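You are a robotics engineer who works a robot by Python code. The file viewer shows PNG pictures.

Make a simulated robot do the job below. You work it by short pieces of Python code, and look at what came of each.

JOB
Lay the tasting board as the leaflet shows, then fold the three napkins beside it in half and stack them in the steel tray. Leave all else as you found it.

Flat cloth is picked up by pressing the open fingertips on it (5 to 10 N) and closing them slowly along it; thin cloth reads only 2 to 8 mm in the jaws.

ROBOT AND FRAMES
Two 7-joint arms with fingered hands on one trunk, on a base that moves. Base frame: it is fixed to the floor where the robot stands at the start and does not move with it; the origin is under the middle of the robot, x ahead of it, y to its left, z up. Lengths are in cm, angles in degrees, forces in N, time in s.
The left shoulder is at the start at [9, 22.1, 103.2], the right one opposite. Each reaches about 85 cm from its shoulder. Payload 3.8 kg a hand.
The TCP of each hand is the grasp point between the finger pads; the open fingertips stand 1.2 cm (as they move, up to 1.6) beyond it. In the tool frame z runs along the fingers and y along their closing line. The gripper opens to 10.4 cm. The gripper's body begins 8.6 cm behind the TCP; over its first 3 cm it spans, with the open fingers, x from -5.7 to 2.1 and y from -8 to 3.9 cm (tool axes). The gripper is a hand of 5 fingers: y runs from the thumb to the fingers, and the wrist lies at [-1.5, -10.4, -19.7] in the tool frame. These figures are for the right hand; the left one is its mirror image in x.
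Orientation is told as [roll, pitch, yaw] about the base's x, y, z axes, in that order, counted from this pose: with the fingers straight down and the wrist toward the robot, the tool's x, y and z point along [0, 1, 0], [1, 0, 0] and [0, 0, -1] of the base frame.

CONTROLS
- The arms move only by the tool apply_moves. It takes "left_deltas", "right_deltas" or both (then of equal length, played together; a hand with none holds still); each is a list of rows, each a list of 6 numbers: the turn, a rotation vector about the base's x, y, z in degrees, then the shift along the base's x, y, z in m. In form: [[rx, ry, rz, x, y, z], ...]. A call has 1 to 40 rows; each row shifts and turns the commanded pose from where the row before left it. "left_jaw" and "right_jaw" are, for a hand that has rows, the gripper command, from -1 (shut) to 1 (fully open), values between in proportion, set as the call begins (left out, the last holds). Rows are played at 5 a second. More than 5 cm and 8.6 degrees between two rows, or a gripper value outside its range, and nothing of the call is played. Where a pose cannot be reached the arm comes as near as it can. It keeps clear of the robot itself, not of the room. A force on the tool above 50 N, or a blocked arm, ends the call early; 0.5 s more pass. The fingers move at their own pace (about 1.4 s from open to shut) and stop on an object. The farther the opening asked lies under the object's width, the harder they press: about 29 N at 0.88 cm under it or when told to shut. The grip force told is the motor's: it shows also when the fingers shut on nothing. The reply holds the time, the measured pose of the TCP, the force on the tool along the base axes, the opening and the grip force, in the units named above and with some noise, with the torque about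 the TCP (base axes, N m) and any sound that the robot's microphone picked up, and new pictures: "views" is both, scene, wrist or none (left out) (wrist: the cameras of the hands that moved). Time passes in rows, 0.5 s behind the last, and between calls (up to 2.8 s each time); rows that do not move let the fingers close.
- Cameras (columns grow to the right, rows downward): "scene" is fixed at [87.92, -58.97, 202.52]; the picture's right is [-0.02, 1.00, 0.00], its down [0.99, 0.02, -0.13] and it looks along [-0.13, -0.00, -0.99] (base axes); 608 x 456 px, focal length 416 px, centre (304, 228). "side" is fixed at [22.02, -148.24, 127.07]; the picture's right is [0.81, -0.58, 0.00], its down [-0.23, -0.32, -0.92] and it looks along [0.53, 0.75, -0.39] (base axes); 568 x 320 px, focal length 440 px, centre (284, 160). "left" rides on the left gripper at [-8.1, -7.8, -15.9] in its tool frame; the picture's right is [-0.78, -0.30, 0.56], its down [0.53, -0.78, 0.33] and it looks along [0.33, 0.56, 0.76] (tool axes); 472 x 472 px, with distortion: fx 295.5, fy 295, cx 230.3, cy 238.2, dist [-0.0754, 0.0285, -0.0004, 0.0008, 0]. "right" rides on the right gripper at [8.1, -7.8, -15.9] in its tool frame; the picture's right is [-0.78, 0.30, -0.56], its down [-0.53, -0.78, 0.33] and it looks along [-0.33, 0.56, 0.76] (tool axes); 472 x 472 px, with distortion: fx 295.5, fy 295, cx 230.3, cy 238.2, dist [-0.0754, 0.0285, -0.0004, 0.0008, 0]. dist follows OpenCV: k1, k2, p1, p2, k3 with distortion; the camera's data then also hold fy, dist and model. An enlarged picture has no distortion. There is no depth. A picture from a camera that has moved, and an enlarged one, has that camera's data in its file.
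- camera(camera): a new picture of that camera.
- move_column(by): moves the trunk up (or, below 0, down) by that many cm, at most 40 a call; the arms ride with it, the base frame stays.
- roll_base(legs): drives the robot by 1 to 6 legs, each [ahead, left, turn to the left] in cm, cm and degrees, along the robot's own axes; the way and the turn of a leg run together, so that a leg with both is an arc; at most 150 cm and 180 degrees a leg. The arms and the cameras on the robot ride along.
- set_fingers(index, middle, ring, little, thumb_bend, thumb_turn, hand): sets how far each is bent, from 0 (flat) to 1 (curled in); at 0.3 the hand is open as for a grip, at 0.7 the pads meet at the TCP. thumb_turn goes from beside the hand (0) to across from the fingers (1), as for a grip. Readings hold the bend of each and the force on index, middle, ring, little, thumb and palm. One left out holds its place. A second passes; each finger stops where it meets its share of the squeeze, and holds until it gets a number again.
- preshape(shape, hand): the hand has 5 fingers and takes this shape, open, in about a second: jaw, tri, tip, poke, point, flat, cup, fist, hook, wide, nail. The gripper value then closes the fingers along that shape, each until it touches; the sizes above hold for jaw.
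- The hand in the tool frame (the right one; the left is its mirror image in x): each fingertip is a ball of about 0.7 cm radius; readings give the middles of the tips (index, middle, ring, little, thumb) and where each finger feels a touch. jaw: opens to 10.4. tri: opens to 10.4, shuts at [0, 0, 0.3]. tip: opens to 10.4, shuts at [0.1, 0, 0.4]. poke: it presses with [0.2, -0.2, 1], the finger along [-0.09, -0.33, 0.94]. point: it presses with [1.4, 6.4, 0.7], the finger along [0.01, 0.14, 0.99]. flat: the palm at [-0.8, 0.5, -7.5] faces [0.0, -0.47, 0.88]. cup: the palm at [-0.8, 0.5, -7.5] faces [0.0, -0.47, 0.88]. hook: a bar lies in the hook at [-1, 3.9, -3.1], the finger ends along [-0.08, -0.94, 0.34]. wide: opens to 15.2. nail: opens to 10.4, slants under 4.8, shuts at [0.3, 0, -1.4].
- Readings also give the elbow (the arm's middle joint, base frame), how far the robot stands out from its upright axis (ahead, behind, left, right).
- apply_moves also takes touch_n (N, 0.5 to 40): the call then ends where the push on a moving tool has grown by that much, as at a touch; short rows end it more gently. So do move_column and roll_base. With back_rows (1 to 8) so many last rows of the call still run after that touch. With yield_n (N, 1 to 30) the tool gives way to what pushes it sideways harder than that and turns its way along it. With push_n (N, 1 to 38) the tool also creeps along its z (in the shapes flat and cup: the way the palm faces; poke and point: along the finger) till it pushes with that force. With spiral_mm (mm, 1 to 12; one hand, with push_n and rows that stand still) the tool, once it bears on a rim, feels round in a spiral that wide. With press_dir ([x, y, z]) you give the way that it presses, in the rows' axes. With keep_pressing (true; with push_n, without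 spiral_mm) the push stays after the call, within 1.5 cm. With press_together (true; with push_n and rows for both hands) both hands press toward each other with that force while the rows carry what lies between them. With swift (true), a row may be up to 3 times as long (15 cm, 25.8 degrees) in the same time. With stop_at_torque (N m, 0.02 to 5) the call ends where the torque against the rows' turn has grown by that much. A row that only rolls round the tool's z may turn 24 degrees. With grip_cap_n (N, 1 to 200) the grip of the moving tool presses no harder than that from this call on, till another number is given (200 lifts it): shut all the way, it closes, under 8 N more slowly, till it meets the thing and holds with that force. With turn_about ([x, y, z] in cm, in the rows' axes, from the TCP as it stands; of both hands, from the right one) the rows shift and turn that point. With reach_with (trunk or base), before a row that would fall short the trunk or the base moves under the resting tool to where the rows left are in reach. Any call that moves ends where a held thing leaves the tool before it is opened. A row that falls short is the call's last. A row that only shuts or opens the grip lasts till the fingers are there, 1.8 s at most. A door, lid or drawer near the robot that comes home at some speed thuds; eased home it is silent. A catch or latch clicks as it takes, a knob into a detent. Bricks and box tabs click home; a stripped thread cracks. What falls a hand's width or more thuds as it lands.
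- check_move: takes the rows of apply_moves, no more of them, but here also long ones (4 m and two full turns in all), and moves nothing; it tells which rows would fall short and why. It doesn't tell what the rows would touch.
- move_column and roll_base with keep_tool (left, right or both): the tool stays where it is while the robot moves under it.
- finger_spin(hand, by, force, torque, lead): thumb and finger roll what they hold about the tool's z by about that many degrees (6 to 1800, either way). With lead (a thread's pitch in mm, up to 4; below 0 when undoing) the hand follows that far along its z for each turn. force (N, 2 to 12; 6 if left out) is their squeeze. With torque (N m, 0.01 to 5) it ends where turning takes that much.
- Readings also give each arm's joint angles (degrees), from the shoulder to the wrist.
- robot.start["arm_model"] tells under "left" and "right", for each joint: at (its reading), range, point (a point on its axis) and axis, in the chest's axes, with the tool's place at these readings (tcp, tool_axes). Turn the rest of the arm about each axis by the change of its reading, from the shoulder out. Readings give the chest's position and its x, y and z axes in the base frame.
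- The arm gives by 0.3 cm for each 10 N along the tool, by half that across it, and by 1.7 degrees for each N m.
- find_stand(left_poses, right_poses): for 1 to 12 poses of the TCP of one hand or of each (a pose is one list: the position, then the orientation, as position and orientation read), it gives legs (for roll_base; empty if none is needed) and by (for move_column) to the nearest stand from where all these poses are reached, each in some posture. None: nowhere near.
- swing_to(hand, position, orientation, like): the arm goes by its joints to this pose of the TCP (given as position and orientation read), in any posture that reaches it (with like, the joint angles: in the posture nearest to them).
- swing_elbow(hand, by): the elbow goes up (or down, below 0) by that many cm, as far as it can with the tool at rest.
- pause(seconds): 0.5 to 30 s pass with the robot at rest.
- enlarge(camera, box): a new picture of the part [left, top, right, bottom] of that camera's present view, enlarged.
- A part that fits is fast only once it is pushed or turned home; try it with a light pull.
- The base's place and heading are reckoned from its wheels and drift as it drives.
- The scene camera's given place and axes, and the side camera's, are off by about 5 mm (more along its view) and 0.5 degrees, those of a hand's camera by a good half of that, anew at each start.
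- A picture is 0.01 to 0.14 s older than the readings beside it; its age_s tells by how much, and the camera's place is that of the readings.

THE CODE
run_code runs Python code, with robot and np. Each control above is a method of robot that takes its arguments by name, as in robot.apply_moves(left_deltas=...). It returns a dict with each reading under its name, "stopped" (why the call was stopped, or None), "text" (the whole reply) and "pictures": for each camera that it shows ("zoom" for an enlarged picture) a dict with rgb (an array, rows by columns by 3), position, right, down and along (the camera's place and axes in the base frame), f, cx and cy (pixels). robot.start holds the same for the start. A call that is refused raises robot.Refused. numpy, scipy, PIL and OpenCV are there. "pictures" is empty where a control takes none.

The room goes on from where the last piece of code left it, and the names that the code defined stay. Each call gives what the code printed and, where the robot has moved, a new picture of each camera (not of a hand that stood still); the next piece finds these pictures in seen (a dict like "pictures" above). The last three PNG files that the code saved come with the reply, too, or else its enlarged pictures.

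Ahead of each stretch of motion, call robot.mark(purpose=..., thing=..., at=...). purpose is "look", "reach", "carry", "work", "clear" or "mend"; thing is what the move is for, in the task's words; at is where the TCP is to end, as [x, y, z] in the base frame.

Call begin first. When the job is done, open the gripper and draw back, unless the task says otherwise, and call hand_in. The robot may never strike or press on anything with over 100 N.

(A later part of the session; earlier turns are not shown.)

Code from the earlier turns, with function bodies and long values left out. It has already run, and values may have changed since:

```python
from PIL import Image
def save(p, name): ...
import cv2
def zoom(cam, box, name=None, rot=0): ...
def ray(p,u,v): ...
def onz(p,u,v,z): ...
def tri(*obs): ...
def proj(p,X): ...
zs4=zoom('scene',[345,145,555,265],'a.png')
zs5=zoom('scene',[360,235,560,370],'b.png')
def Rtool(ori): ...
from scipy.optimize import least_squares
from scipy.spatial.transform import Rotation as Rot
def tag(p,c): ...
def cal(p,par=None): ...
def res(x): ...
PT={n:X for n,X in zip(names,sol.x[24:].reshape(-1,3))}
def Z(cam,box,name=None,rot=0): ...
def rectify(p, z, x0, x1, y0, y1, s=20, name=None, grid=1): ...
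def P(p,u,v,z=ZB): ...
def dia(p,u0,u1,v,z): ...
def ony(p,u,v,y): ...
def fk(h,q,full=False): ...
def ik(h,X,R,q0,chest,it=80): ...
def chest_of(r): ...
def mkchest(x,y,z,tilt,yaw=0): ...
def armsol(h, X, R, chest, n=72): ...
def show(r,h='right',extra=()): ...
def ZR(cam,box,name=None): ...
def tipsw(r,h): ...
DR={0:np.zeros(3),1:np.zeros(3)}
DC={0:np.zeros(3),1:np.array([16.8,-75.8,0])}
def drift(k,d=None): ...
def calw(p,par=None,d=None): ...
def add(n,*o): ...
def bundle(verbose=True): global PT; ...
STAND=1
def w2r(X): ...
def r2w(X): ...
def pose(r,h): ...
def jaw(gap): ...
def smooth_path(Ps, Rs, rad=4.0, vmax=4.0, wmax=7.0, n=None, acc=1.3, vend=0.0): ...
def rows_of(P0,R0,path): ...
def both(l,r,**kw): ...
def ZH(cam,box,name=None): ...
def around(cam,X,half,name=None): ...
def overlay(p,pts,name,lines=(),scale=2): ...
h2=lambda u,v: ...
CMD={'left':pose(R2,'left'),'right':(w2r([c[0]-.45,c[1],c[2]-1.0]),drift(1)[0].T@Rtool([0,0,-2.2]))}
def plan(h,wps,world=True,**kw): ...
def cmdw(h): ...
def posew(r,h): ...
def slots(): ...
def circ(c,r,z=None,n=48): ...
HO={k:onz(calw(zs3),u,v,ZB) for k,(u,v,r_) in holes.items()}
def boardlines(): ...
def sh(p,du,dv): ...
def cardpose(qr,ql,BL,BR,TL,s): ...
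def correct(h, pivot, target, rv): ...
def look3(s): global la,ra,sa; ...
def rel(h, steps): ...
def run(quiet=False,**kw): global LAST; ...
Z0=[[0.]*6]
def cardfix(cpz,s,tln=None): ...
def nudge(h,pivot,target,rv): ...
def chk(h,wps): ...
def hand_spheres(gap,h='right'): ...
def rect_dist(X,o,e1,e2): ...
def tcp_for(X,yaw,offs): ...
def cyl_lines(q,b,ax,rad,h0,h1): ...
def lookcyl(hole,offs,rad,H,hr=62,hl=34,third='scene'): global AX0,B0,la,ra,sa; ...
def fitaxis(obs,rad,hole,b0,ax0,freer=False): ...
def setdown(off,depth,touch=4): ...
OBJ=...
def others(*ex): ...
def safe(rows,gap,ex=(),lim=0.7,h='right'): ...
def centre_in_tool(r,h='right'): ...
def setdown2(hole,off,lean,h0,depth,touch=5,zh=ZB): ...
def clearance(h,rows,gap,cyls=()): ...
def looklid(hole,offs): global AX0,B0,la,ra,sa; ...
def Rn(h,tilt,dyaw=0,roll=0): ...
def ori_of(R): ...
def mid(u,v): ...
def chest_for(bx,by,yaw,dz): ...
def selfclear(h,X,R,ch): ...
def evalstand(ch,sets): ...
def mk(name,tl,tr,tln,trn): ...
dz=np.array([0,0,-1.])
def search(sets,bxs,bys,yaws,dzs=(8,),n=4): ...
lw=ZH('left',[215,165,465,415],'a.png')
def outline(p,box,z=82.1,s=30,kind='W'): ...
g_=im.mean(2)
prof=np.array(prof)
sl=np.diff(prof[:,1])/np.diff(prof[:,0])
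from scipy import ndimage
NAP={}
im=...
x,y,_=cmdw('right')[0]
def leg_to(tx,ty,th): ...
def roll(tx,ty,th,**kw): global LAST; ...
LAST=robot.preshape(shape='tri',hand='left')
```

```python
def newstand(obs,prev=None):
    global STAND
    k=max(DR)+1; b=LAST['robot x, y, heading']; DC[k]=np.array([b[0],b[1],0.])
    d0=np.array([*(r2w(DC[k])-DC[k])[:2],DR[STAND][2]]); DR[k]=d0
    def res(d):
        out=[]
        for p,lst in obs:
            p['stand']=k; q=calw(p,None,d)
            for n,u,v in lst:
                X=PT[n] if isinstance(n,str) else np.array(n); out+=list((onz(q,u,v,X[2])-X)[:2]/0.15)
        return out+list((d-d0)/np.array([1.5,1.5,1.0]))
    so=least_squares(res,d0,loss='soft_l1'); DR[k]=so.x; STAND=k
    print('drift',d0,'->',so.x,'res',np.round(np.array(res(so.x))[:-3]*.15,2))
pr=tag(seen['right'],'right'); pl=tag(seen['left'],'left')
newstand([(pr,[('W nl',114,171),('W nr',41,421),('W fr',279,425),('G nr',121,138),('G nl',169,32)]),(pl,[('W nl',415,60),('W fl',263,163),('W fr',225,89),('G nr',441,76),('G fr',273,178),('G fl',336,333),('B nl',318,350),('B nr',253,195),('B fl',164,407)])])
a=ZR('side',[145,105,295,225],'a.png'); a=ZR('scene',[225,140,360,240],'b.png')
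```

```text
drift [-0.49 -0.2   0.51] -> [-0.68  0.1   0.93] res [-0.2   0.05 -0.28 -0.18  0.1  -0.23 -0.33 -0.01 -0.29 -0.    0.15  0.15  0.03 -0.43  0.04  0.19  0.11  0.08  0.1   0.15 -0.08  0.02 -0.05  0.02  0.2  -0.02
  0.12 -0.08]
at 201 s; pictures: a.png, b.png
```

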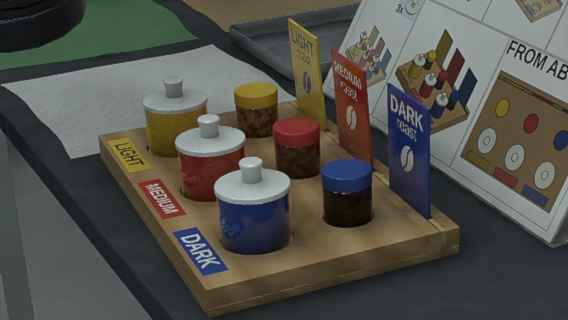

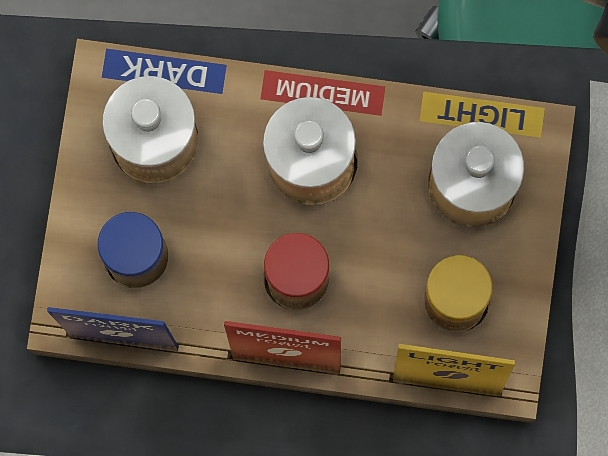

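```python
def pinchpts(k,un=-9.3,uf=10.3):
    cc0,ax,lat,_,_=NAP[k]; yaw=np.degrees(np.arctan2(ax[1],ax[0]))
    return np.array([*(cc0+un*ax-0.2*lat),0]),np.array([*(cc0+uf*ax-0.35*lat),0]),yaw
def Rh(h,yaw=0,tilt=0,roll_=0):
    return Rot.from_euler('z',yaw,degrees=True).as_matrix()@Rn(h,tilt,0,roll_)
up=lambda X,z:np.array([X[0],X[1],z])
def both(l,r,**kw):
    a=plan('left',l,**kw); b=plan('right',r,**kw); n=max(len(a),len(b))
    return plan('left',l,n=n,**kw),plan('right',r,n=n,**kw)
def safe2(L,R,gap=3.5,lim=0.7):
    cl=clearance('left',L,gap,others()); cr=clearance('right',R,gap,others()); ck=robot.check_move(left_deltas=L,right_deltas=R)['text']
    ck=[l for l in ck.split('\n') if 'fingertips at' not in l]
    print(len(L),'L',cl,'R',cr,ck); return all(v[0]>=lim for v in list(cl.values())+list(cr.values())) and ck[0].startswith('every')
OBJ['lidC']=(HO['cup blue'],2.9,90.65)
pn,pf,yw=pinchpts('W'); print(pn,pf,yw)
L,R_=both([(up(pf,89),Rh('left',yw)),(up(pf,83.6),Rh('left',yw))],[(up(pn,89),Rh('right',yw)),(up(pn,83.6),Rh('right',yw))],rad=2.5,acc=0.9)
if safe2(L,R_):
    robot.mark(purpose='reach',thing='the white napkin',at=[float(a) for a in up(pn,83.2)])
    r=run(left_deltas=L,right_deltas=R_,left_jaw=jaw(3.3),right_jaw=jaw(3.3))
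    r=run(left_deltas=Z0*3,right_deltas=Z0*3,push_n=7)
    print(r['left_fingertips'],r['right_fingertips'])
    a=around('right',up(pn,82.5),110,'a.png'); a=around('left',up(pf,82.5),110,'b.png')
```

```text
[ 54.94 -31.79   0.  ] [ 74.52 -32.5    0.  ] -1.6434828656623464
16 L {} R {} ['every row is in reach']
left t 205.2 world [ 74.42 -32.63  83.64] cmd [ 74.52 -32.5   83.6 ] ori [-0.2, -0.3, -92.5] F [-0.8, 0.1, 0.4]  gap 3.36 grip 0.2 [0.1, 0.1, 0.0, 0.0, 0.0, 0.1] q [72.7, 9.5, -63.0, 66.4, 83.4, -71.1, -46.9] elbow [53.39, -0.27, 100.33]
right t 205.2 world [ 55.   -31.76  83.59] cmd [ 54.94 -31.79  83.6 ] ori [-0.1, 0.1, 87.2] F [-0.3, -0.7, -0.3]  gap 3.44 grip 0.1 [0.0, 0.1, 0.0, 0.1, 0.0, 0.1] q [62.4, 62.4, -69.3, 130.7, 85.0, -57.1, -26.7] elbow [39.99, -71.53, 103.76]
left t 206.0 world [ 74.43 -32.75  83.27] cmd [ 74.43 -32.75  83.27] ori [0.1, -0.1, -92.4] F [1.6, 0.3, 6.9] [0.16, 0.22, 1.68] gap 3.41 grip 0.1 [0.0, 0.0, 0.0, 0.0, 0.3, 0.0] q [72.3, 9.3, -63.1, 66.0, 83.1, -70.7, -47.4] elbow [53.12, -0.16, 100.14]
right t 206.0 world [ 54.8  -31.75  83.3 ] cmd [ 54.8  -31.75  83.3 ] ori [-0.2, -0.1, 87.3] F [0.4, -1.1, 7.8] [0.81, -0.25, 2.37] gap 3.45 grip 0.0 [0.0, 0.0, 0.0, 0.0, 0.1, 0.1] q [62.0, 62.3, -69.5, 130.3, 84.5, -56.7, -27.0] elbow [39.92, -71.12, 104.01]
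[[-0.81, 2.3, 0.38], [0.86, 2.2, 0.39], [2.51, -0.66, -5.51], [3.54, -0.76, -6.0], [0.17, -2.49, 0.26]] [[0.83, 2.24, 0.41], [-0.92, 2.27, 0.4], [-2.52, -0.63, -5.58], [-3.66, -0.86, -6.24], [-0.01, -2.49, 0.33]]
at 206 s; pictures: scene, right, left, side, a.png, b.png
```

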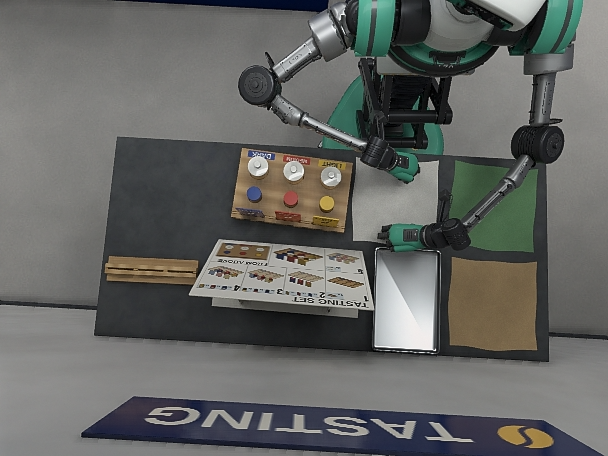

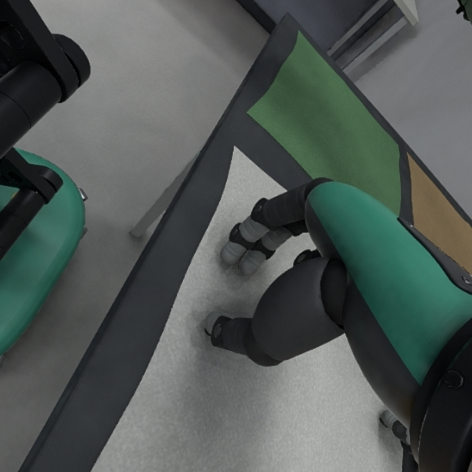

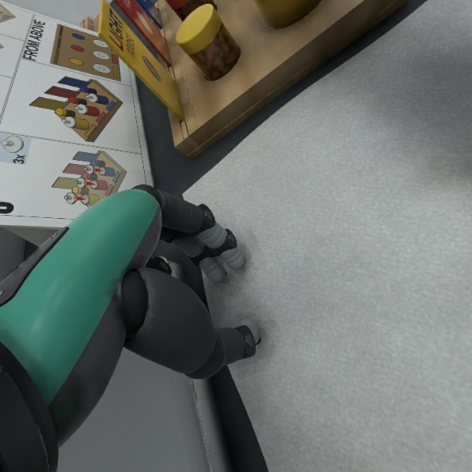

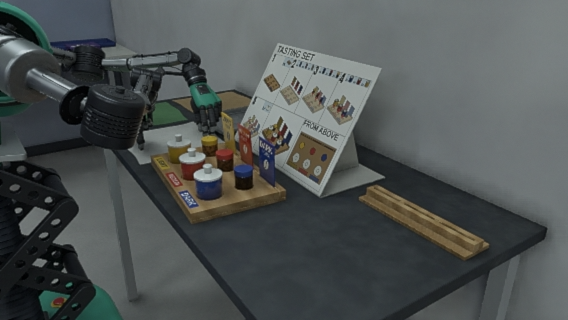

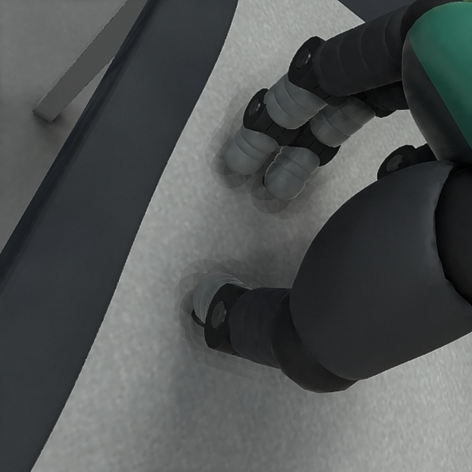

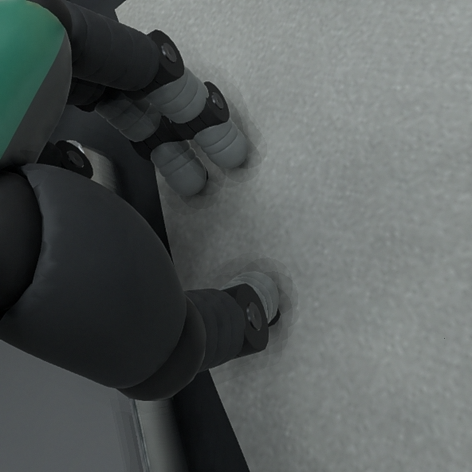

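```python
robot.mark(purpose='work',thing='the white napkin',at=[float(a) for a in up(pn,83.2)])
r=run(left_deltas=Z0*8,right_deltas=Z0*8,push_n=7,left_jaw=-1,right_jaw=-1,grip_cap_n=7.5)
print(r['left_fingertips'],r['right_fingertips'],r.get('left_touch'),r.get('right_touch'))
a=around('right',up(pn,82.5),110,'a.png'); a=around('left',up(pf,82.5),110,'b.png'); a=ZR('scene',[345,145,455,255],'c.png')
```

```text
left t 208.1 world [ 74.64 -32.84  83.26] cmd [ 74.64 -32.84  83.26] ori [0.0, -0.5, -92.9] F [0.0, -3.5, 7.3] [0.7, -1.52, 7.0] gap 1.47 grip 7.5 [0.0, 0.1, 0.0, 0.0, 0.0, 0.1] q [72.3, 9.1, -63.0, 65.6, 83.4, -70.8, -47.9] elbow [53.17, -0.95, 100.41]
right t 208.1 world [ 54.73 -31.76  83.15] cmd [ 54.73 -31.76  83.15] ori [-0.3, -0.2, 87.2] F [-0.7, 3.1, 3.9] [0.48, 1.11, 6.83] gap 1.54 grip 7.4 [0.1, 0.0, 0.0, 0.1, 0.0, 0.0] q [61.8, 62.4, -69.5, 130.7, 84.4, -56.3, -27.0] elbow [39.84, -71.36, 103.39]
[[-0.89, 1.81, 0.37], [0.96, 0.12, 0.28], [2.53, -0.57, -5.56], [3.65, -0.89, -6.23], [0.0, -1.98, 0.32]] [[0.83, 1.91, 0.42], [-0.9, 0.04, 0.21], [-2.52, -0.65, -5.78], [-3.64, -0.77, -6.35], [0.1, -1.09, 0.16]] None None
at 209 s; pictures: scene, right, left, side, a.png, b.png, c.png
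```

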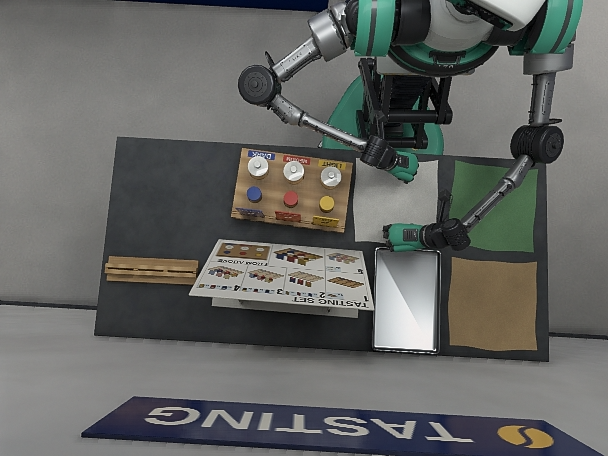

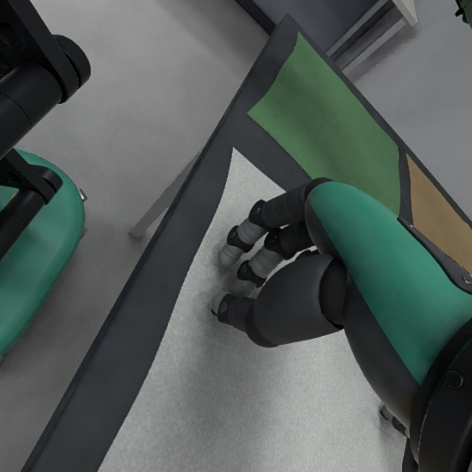

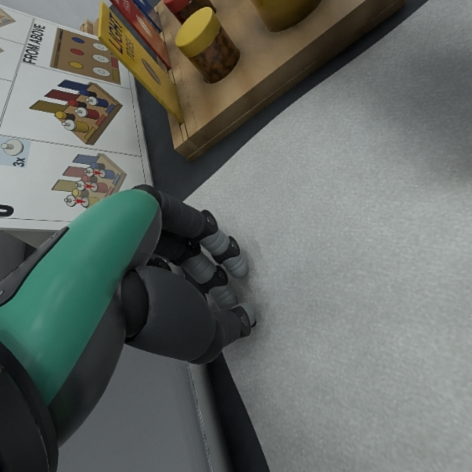

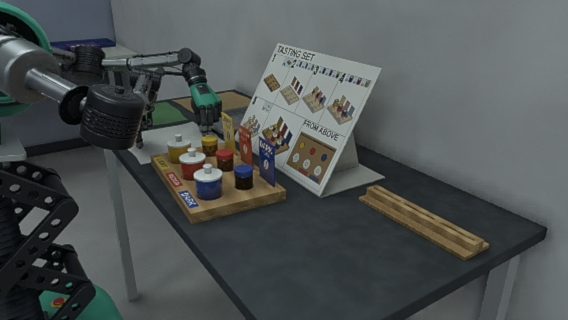

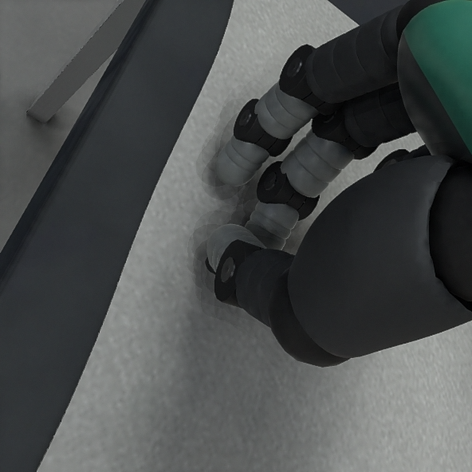

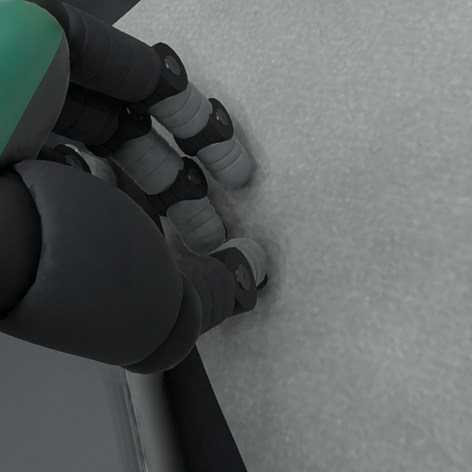

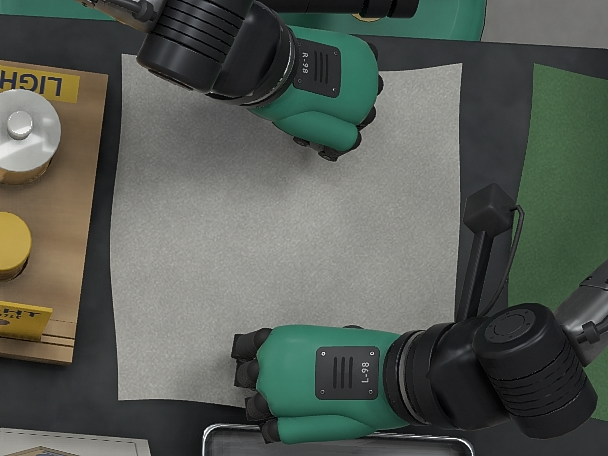

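```python
r=run(left_deltas=Z0*5,right_deltas=Z0*5,push_n=7,left_jaw=-1,right_jaw=-1,grip_cap_n=22)
print(r['left_fingertips'],r['right_fingertips'],r.get('left_touch'),r.get('right_touch'))
a=around('right',up(pn,82.5),80,'a.png'); a=around('left',up(pf,82.5),80,'b.png'); a=ZR('scene',[345,145,455,255],'c.png')
```

```text
left t 209.8 world [ 74.54 -32.5   83.2 ] cmd [ 74.54 -32.5   83.2 ] ori [0.0, -0.1, -93.0] F [1.4, -0.7, 0.3] [-0.24, 1.86, 8.81] gap 0.0 grip 7.2 [0.1, 0.0, 0.1, 0.0, 0.0, 0.1] q [72.6, 9.2, -63.0, 65.7, 83.2, -71.3, -47.8] elbow [53.39, -0.4, 100.54]
right t 209.8 world [ 54.79 -31.78  83.26] cmd [ 54.79 -31.78  83.26] ori [-0.3, 0.1, 87.2] F [-0.6, 1.4, -0.3] [-1.01, -3.97, 9.57] gap 0.13 grip 21.8 [0.0, 0.1, 0.0, 0.0, 0.0, 0.0] q [62.1, 62.4, -69.4, 130.7, 84.3, -56.9, -26.7] elbow [40.02, -71.63, 103.82]
STOP stopped in row 3 (right hand): the held thing left the tool; the commanded pose is now the measured one
[[-0.87, 1.55, 0.32], [0.82, 0.25, 0.36], [2.53, -0.57, -5.56], [3.63, -0.78, -6.2], [-0.07, -0.44, 0.37]] [[0.83, 1.41, 0.28], [-1.05, -1.01, -0.17], [-2.42, -0.78, -5.98], [-3.54, -0.8, -6.65], [0.19, 0.6, -0.18]] None None
at 210 s; pictures: scene, right, left, side, a.png, b.png, c.png
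```

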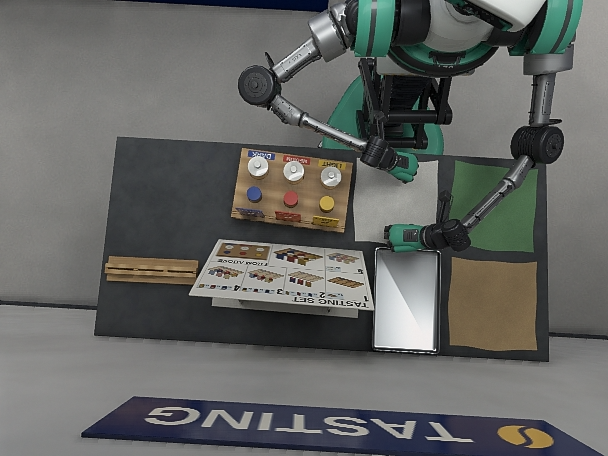

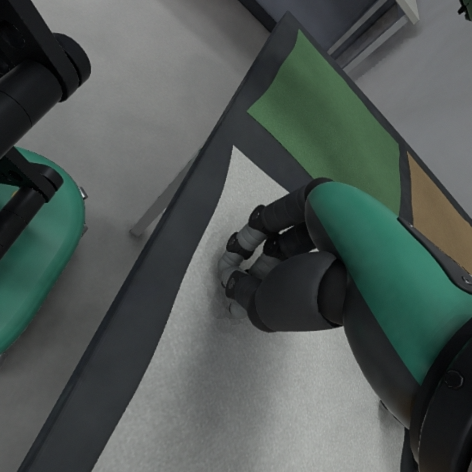

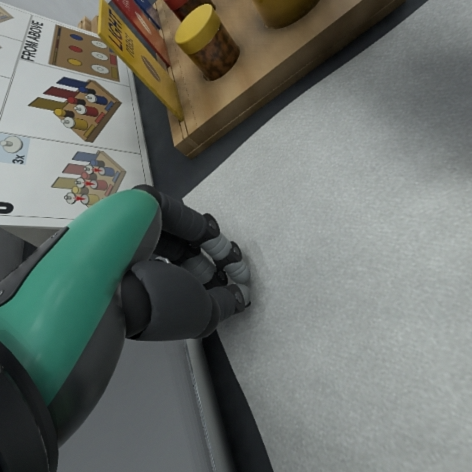

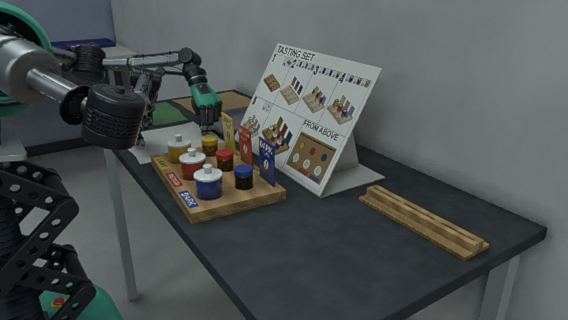

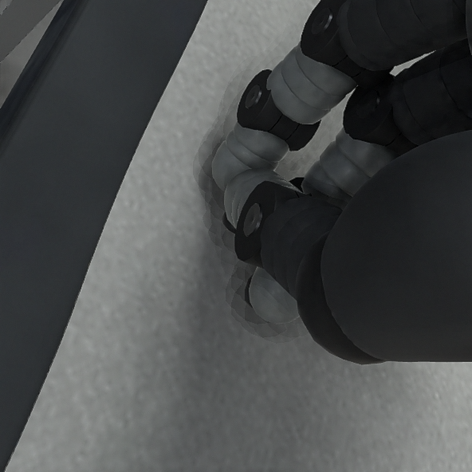

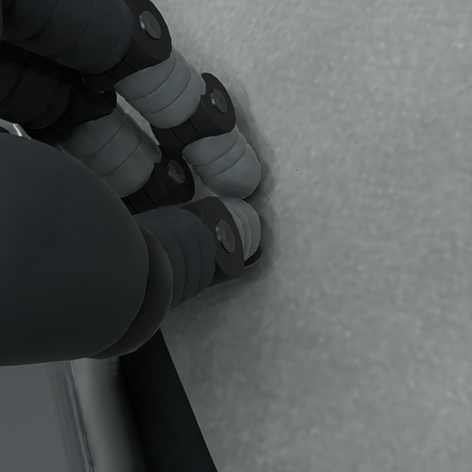

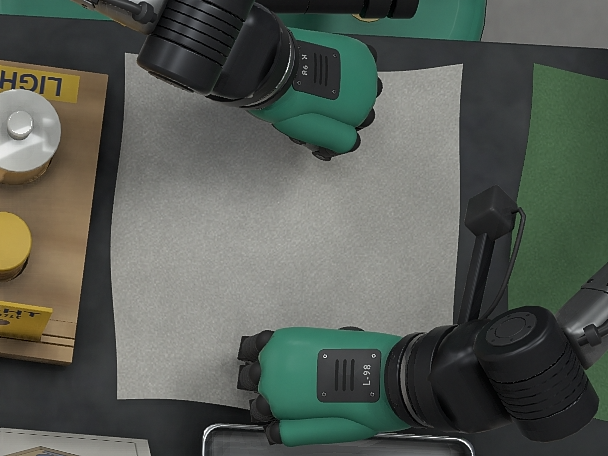

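```python
q=calw(a)
shift=[onz(q,u,v,82.1)-PT[n] for n,u,v in[('W nl',463,64),('W nr',125,53),('W fr',117,399)]]; print(shift)
def bal(r):
    out=[]
    for h in('left','right'):
        F=np.array(r.get(h+'_mean force') or r[h+'_force']); F1=np.array(r[h+'_force']); M=np.array(r[h+'_moment'])
        out.append('%s F %s M %s centre of push y %.1f'%(h,F1,M,(M[0]*100-1.1*F1[1])/max(F1[2],1)))
    print('\n'.join(out))
RL=lambda y_=0,t=0,e=2.0:Rh('left',y_,t,-e)
RR=lambda y_=0,t=0,e=2.0:Rh('right',y_,t,e)
robot.mark(purpose='mend',thing='the white napkin',at=[float(v) for v in up(pn,83.3)])
L=plan('left',[(up(pf,84.1),RL(yw))],n=2); R_=plan('right',[(up(pn,84.1),RR(yw))],n=2)
r=run(left_deltas=L+Z0*2+rel('left',[dz*.3,dz*.25]),right_deltas=R_+Z0*2+rel('right',[dz*.3,dz*.25]),left_jaw=jaw(4.6),right_jaw=jaw(4.6),grip_cap_n=200)
r=run(left_deltas=Z0*5,right_deltas=Z0*5,push_n=9); bal(r)
print(r['left_fingertips'],r['right_fingertips'])
```

```text
[array([-0.01, -0.16,  0.  ]), array([ 0.12,  0.21, -0.01]), array([0.19, 0.56, 0.01])]
left t 211.6 world [ 74.45 -32.59  83.61] cmd [ 74.52 -32.5   83.55] ori [0.1, -1.9, -92.9] F [-0.1, -0.8, 0.0]  gap 4.58 grip 0.1 [0.1, 0.0, 0.1, 0.0, 0.0, 0.0] q [71.7, 9.9, -61.9, 66.5, 84.0, -70.7, -48.6] elbow [53.42, -0.49, 100.4]
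right t 211.6 world [ 55.05 -31.86  83.62] cmd [ 54.94 -31.79  83.55] ori [-0.1, -1.6, 87.1] F [0.0, -0.4, -1.0]  gap 4.49 grip 0.1 [0.0, 0.1, 0.0, 0.1, 0.0, 0.0] q [61.4, 63.5, -68.6, 130.5, 86.4, -55.3, -28.8] elbow [39.69, -71.7, 104.03]
left t 213.0 world [ 74.48 -32.63  83.28] cmd [ 74.48 -32.63  83.28] ori [0.2, -1.5, -92.8] F [-0.4, 0.6, 10.3] [-0.04, 0.5, 7.09] gap 4.57 grip 0.0 [0.0, 0.0, 0.0, 0.0, 1.5, 0.1] q [71.6, 9.5, -62.1, 66.0, 83.6, -70.5, -48.7] elbow [53.34, -0.52, 100.28]
right t 213.0 world [ 55.02 -32.01  83.23] cmd [ 55.02 -32.01  83.23] ori [-0.4, -1.1, 87.1] F [1.7, -1.3, 11.3] [0.38, -0.3, 7.58] gap 4.6 grip 0.0 [0.0, 0.1, 0.0, 0.1, 0.1, 0.0] q [61.2, 63.0, -68.9, 130.2, 85.5, -55.5, -28.5] elbow [39.45, -71.71, 103.74]
left F [-0.4  0.6 10.3] M [0.33 0.   0.  ] centre of push y 3.1
right F [ 1.7 -1.3 11.3] M [-0.36  0.02 -0.01] centre of push y -3.1
[[-0.9, 3.08, 0.36], [0.92, 2.99, 0.41], [2.48, -0.69, -5.57], [3.63, -0.78, -6.2], [-0.02, -3.04, 0.31]] [[0.87, 2.97, 0.36], [-0.87, 3.04, 0.38], [-2.51, -0.71, -5.57], [-3.66, -0.81, -6.15], [-0.09, -3.08, 0.22]]
at 213 s; pictures: scene, right, left, side
```

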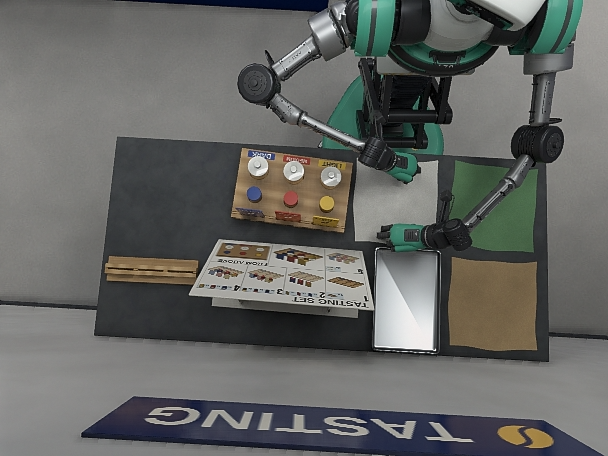

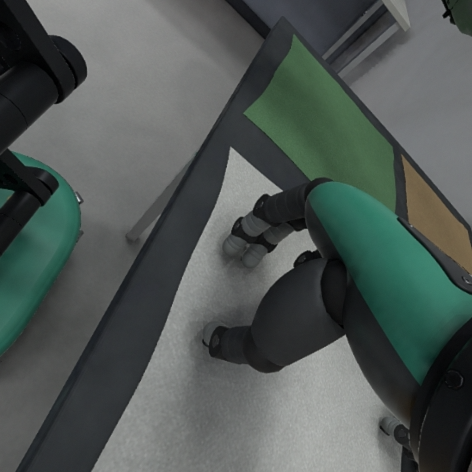

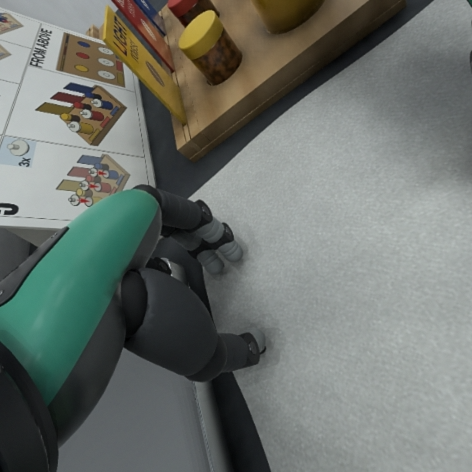

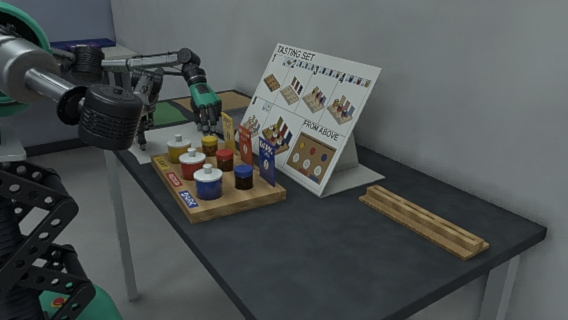

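```python
r=run(left_deltas=rel('left',[[1.0,0,0,0,0,0]])+Z0*2,right_deltas=rel('right',[[-1.0,0,0,0,0,0]])+Z0*2,push_n=9); bal(r)
```

```text
left t 213.9 world [ 74.43 -32.76  83.19] cmd [ 74.43 -32.76  83.19] ori [0.1, -0.8, -92.8] F [-0.1, -0.8, 7.0] [-0.21, 0.04, 8.06] gap 4.6 grip 0.0 [0.1, 0.0, 0.0, 0.0, 0.8, 0.0] q [71.9, 9.3, -62.4, 66.0, 83.2, -70.9, -48.1] elbow [53.4, -0.71, 100.49]
right t 213.9 world [ 55.06 -32.04  83.21] cmd [ 55.06 -32.04  83.21] ori [-0.2, -0.5, 87.1] F [1.7, -0.2, 7.7] [0.95, -0.43, 8.05] gap 4.54 grip 0.1 [0.1, 0.0, 0.0, 0.1, 0.0, 0.1] q [61.6, 62.6, -69.0, 130.2, 85.1, -56.5, -27.8] elbow [39.8, -71.44, 103.81]
left F [-0.1 -0.8  7. ] M [ 0.23 -0.01  0.04] centre of push y 3.4
right F [ 1.7 -0.2  7.7] M [-0.2  -0.02  0.06] centre of push y -2.6
at 214 s; pictures: scene, side
```

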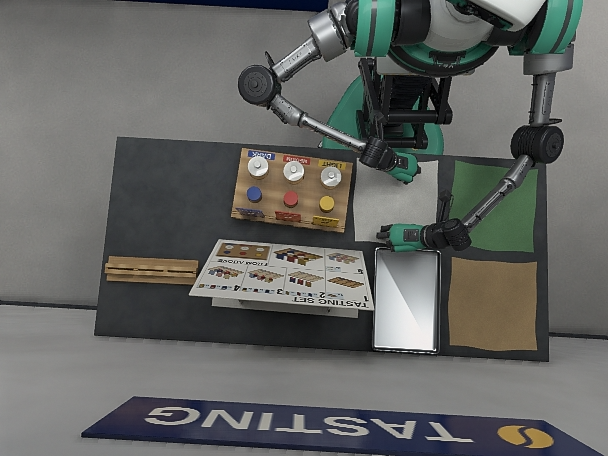

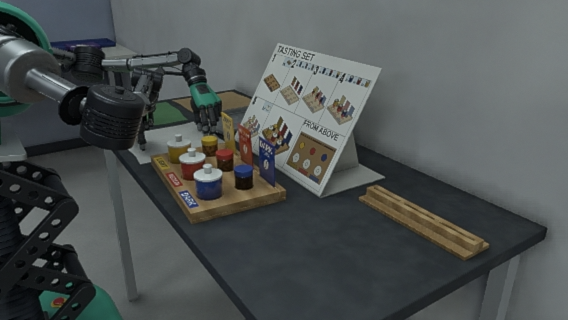

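```python
a=ZH('right',[345,380,435,470],'a.png'); a=ZR('side',[120,112,230,162],'b.png'); a=around('right',up(pn,82.3),60,'c.png')
for h in('left','right'): print(h,np.array([r2w(t) for t in tipsw(LAST,h)])[[0,1,4]])
```

```text
left [[ 73.43 -35.82  82.87]
 [ 75.25 -35.79  82.82]
 [ 74.51 -29.73  82.84]]
right [[ 54.3  -29.04  82.87]
 [ 56.04 -29.03  82.86]
 [ 54.97 -35.18  82.97]]
at 214 s; pictures: a.png, b.png, c.png
```

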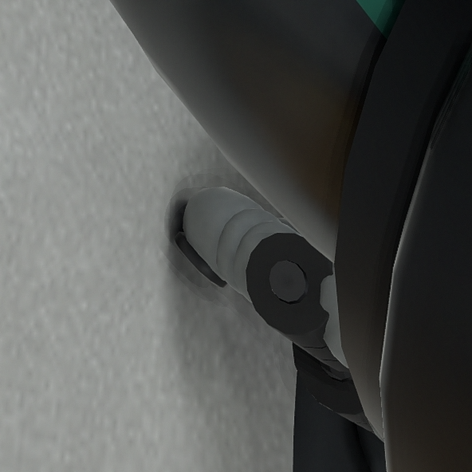

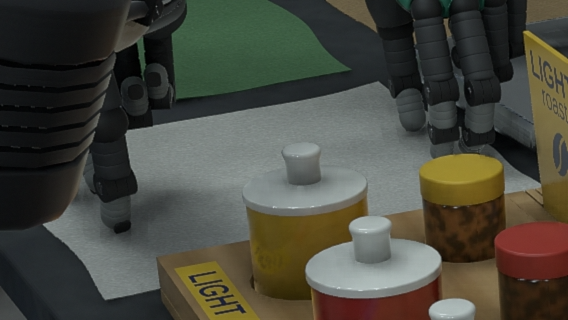

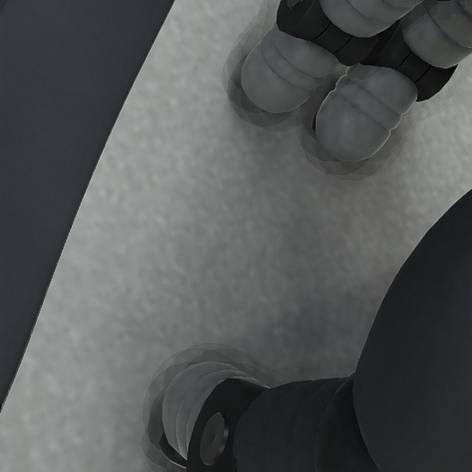

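```python
r=run(left_deltas=rel('left',[[1.4,0,0,0,0,0]])+Z0*2,right_deltas=rel('right',[[-1.2,0,0,0,0,0]])+Z0*2,push_n=9); bal(r)
```

```text
left t 215.0 world [ 74.55 -32.78  83.16] cmd [ 74.55 -32.78  83.16] ori [0.3, 0.2, -92.7] F [0.5, -0.8, 8.0] [-0.3, -0.06, 7.82] gap 4.6 grip 0.1 [0.1, 0.0, 0.0, 0.0, 0.0, 0.0] q [72.3, 9.0, -62.9, 65.7, 82.6, -71.1, -47.6] elbow [53.69, -0.61, 100.44]
right t 215.0 world [ 55.07 -31.97  83.19] cmd [ 55.07 -31.97  83.19] ori [-0.5, 0.1, 87.3] F [0.1, -0.2, 9.1] [0.5, -0.59, 9.14] gap 4.57 grip 0.1 [0.1, 0.0, 0.1, 0.1, 0.0, 0.0] q [61.8, 62.1, -69.1, 130.2, 84.3, -57.0, -27.3] elbow [40.34, -71.51, 103.39]
left F [ 0.5 -0.8  8. ] M [-0.03  0.06 -0.01] centre of push y -0.3
right F [ 0.1 -0.2  9.1] M [-0.18  0.05  0.  ] centre of push y -2.0
at 215 s; pictures: scene, side
```

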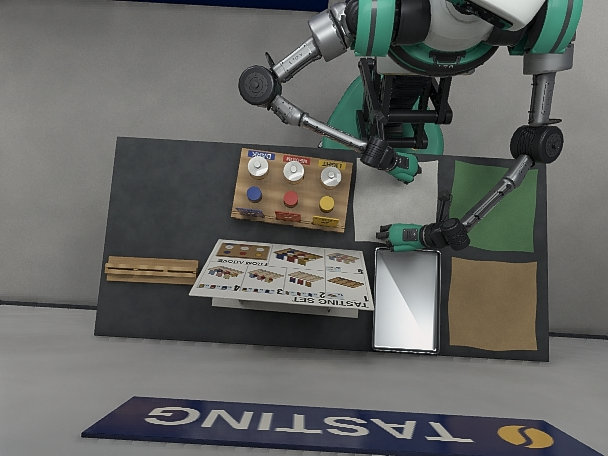

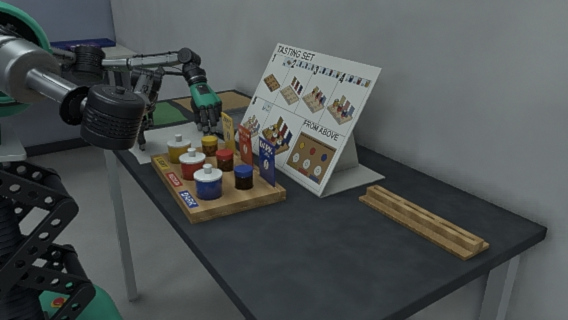

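```python
robot.mark(purpose='work',thing='the white napkin',at=[float(v) for v in up(pn,83.2)])
r=run(left_deltas=Z0*3,right_deltas=rel('right',[[-0.4,0,0,0,0,0]])+Z0*2,push_n=8,left_jaw=jaw(3.0),right_jaw=jaw(3.0)); bal(r)
print(r['left_fingertips'],r['right_fingertips'])
a=around('right',up(pn,82.5),80,'a.png'); a=around('left',up(pf,82.5),80,'b.png'); a=ZR('scene',[345,145,455,255],'c.png')
q=calw(a); print([proj(q,PT[n])[0] for n in('W nl','W nr','W fr','W fl')])
```

```text
left t 216.1 world [ 74.45 -32.89  83.04] cmd [ 74.45 -32.89  83.04] ori [0.1, -0.1, -92.8] F [-0.1, -2.7, 3.5] [-0.18, -0.79, 8.13] gap 2.94 grip 0.1 [0.0, 0.0, 0.0, 0.1, 0.0, 0.0] q [72.1, 8.9, -62.9, 65.7, 82.6, -70.9, -47.6] elbow [53.12, -0.55, 100.33]
right t 216.1 world [ 55.03 -31.72  83.13] cmd [ 55.03 -31.72  83.13] ori [-0.3, 0.1, 87.0] F [-0.2, 2.7, 4.2] [1.18, 2.66, 6.45] gap 2.78 grip 0.0 [0.1, 0.0, 0.0, 0.0, 0.0, 0.1] q [61.7, 62.0, -69.2, 130.3, 84.0, -56.9, -26.7] elbow [40.09, -71.43, 103.68]
left F [-0.1 -2.7  3.5] M [-0.06  0.05  0.01] centre of push y -0.9
right F [-0.2  2.7  4.2] M [ 0.11  0.   -0.05] centre of push y 1.9
[[-0.84, 2.03, 0.26], [0.94, 1.35, -0.01], [2.43, -0.75, -5.64], [3.61, -0.83, -6.36], [-0.08, -0.64, -0.24]] [[0.88, 2.15, 0.34], [-0.84, 1.35, 0.03], [-2.51, -0.73, -5.75], [-3.6, -0.82, -6.42], [0.14, -0.55, -0.25]]
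[array([465.3 ,  64.17]), array([122.24,  51.17]), array([109.18, 396.12]), array([461.89, 410.37])]
at 217 s; pictures: scene, right, left, side, a.png, b.png, c.png
```

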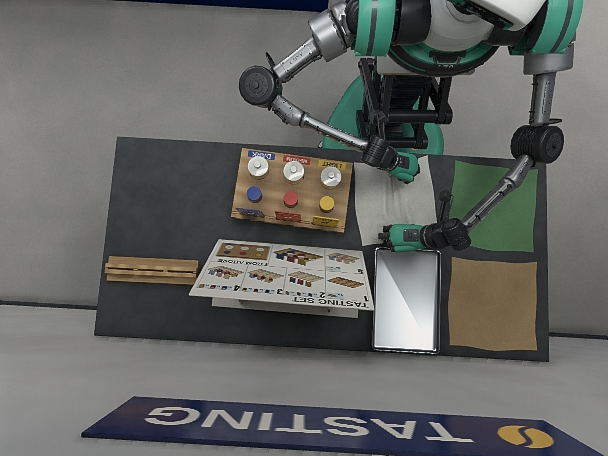

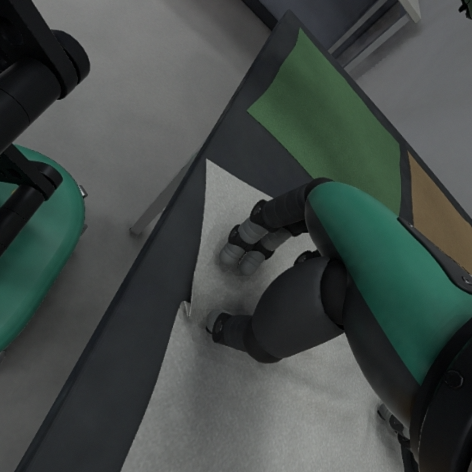

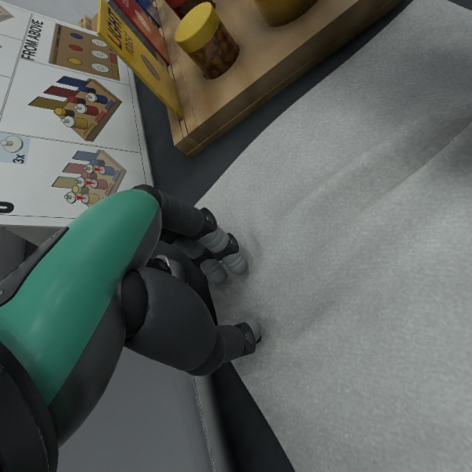

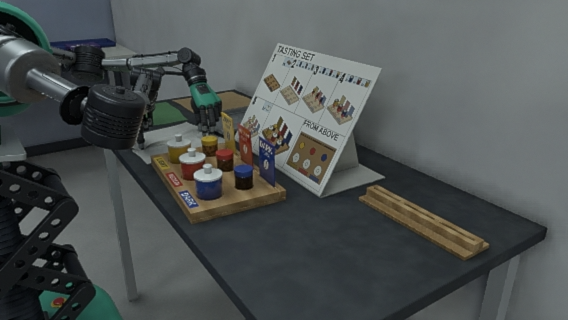

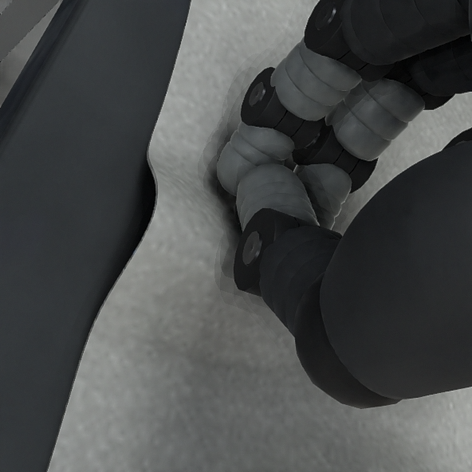

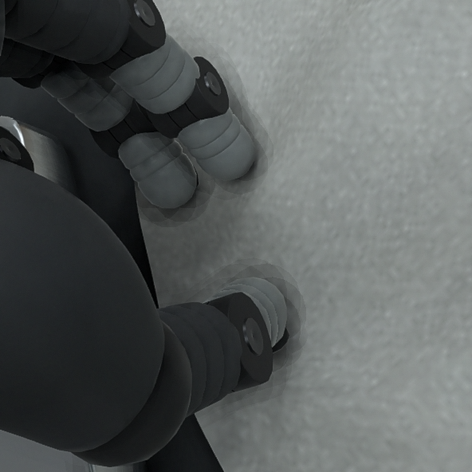

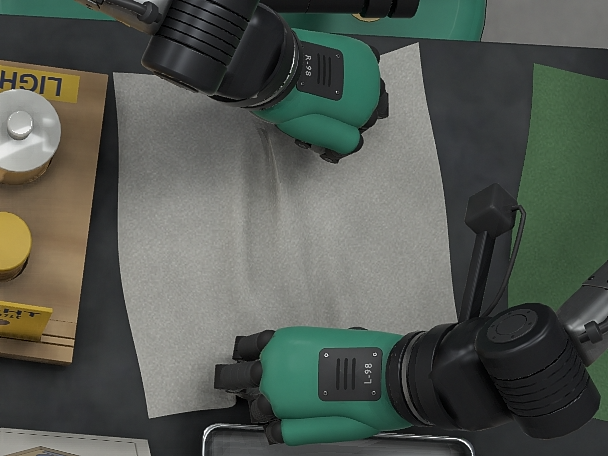

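```python
LAST=robot.pause(seconds=0.5); r=LAST; bal(r)
for h in('left','right'): print(h,r2w(r[h+'_position']),r[h+'_orientation'],r[h+'_finger_gap'],r[h+'_grip_force'],r[h+'_bend'],r[h+'_fingertips'])
a=around('right',up(pn,82.5),130,'a.png'); a=around('left',up(pf,82.5),130,'b.png'); a=ZR('scene',[345,145,455,255],'c.png')
```

```text
left F [1.  4.1 9.6] M [-0.15  0.11 -0.03] centre of push y -2.0
right F [-0.4 -0.7  7.9] M [ 0.2   0.05 -0.01] centre of push y 2.6
left [ 74.62 -32.49  83.39] [0.2, -0.1, -92.7] 2.82 0.1 [0.57, 0.57, 0.95, 0.96, 0.6, 1.0] [[-0.88, 2.25, 0.49], [0.84, 2.36, 0.43], [2.57, -0.73, -5.57], [3.51, -0.84, -6.23], [0.0, -2.35, 0.4]]
right [ 55.08 -31.77  83.32] [-0.4, 0.1, 87.1] 2.96 0.0 [0.57, 0.59, 0.95, 0.96, 0.58, 1.0] [[0.96, 2.35, 0.36], [-0.89, 2.2, 0.41], [-2.54, -0.68, -5.65], [-3.59, -0.78, -6.27], [0.03, -2.32, 0.32]]
at 219 s; pictures: scene, side, a.png, b.png, c.png
```

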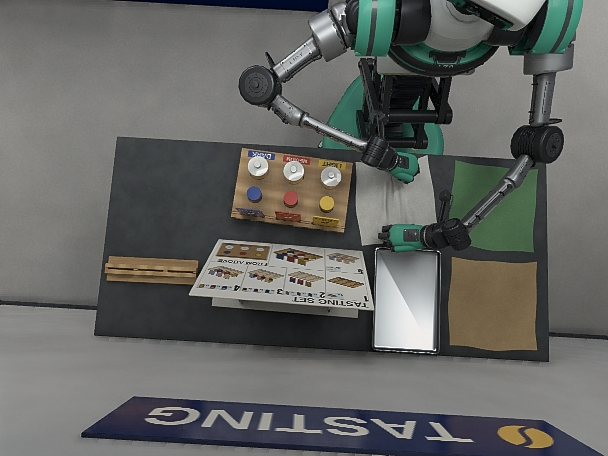

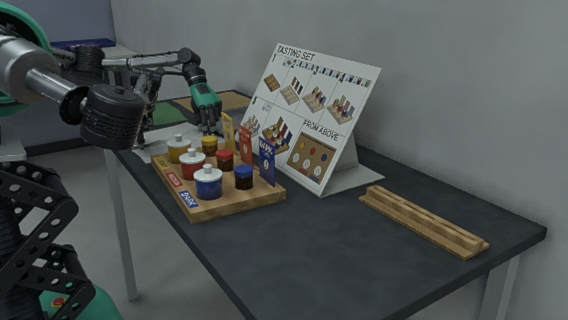

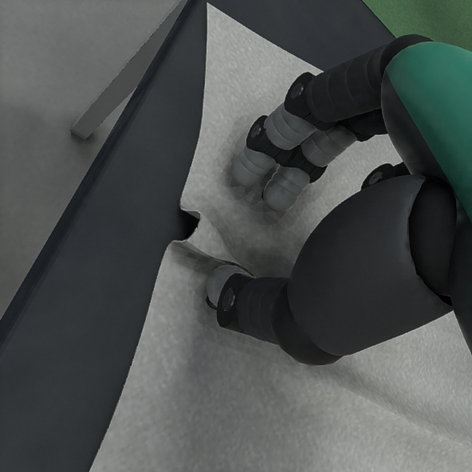

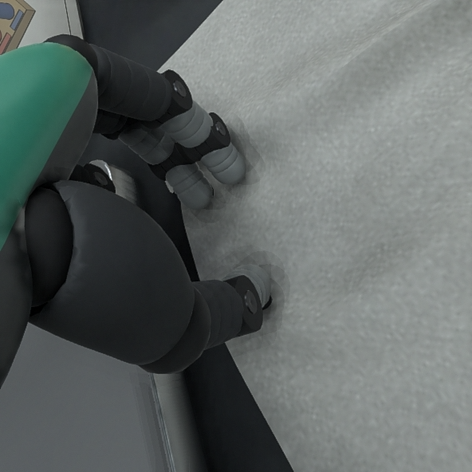

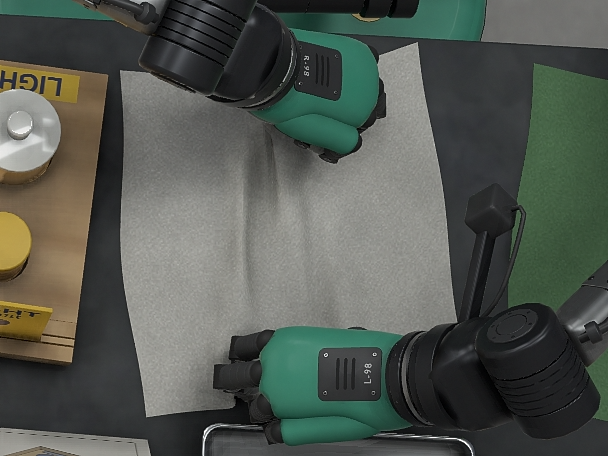

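```python
a=ZR('side',[120,112,230,162],'a.png'); a=ZH('right',[300,340,432,472],'b.png'); a=ZH('left',[170,215,310,385],'c.png')
```

```text
at 219 s; pictures: a.png, b.png, c.png
```

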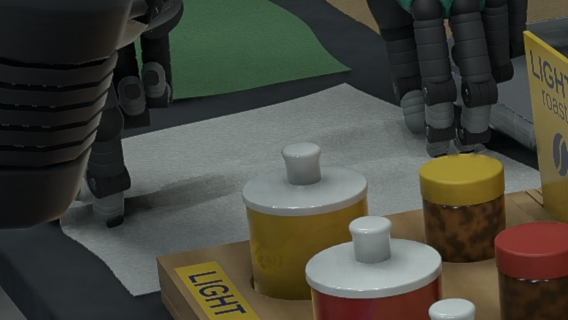

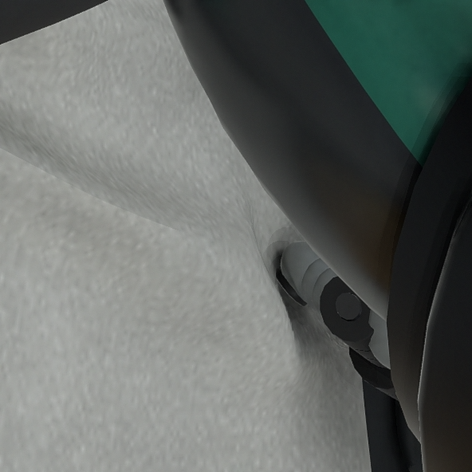

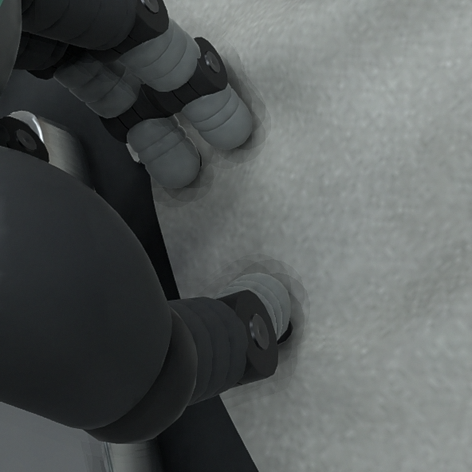

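```python
ar=ZH('right',[100,130,330,360],'a.png'); al=ZH('left',[150,120,472,472],'b.png'); sc_=ZR('scene',[345,145,455,255])
im=rectify(calw(ar),82.1,49,62,-42,-20,s=40,name='c.png',grid=1)
q=calw(sc_); print([onz(q,u,v,82.1) for u,v in[(418,43),(120,70),(146,416),(456,315),(122,240),(440,175)]])
```

```text
[array([ 50.33, -22.45,  82.1 ]), array([ 52.85, -44.1 ,  82.1 ]), array([ 77.95, -42.08,  82.1 ]), array([ 70.24, -20.03,  82.1 ]), array([ 65.36, -43.86,  82.1 ]), array([ 60.09, -21.01,  82.1 ])]
at 219 s; pictures: a.png, b.png, c.png
```

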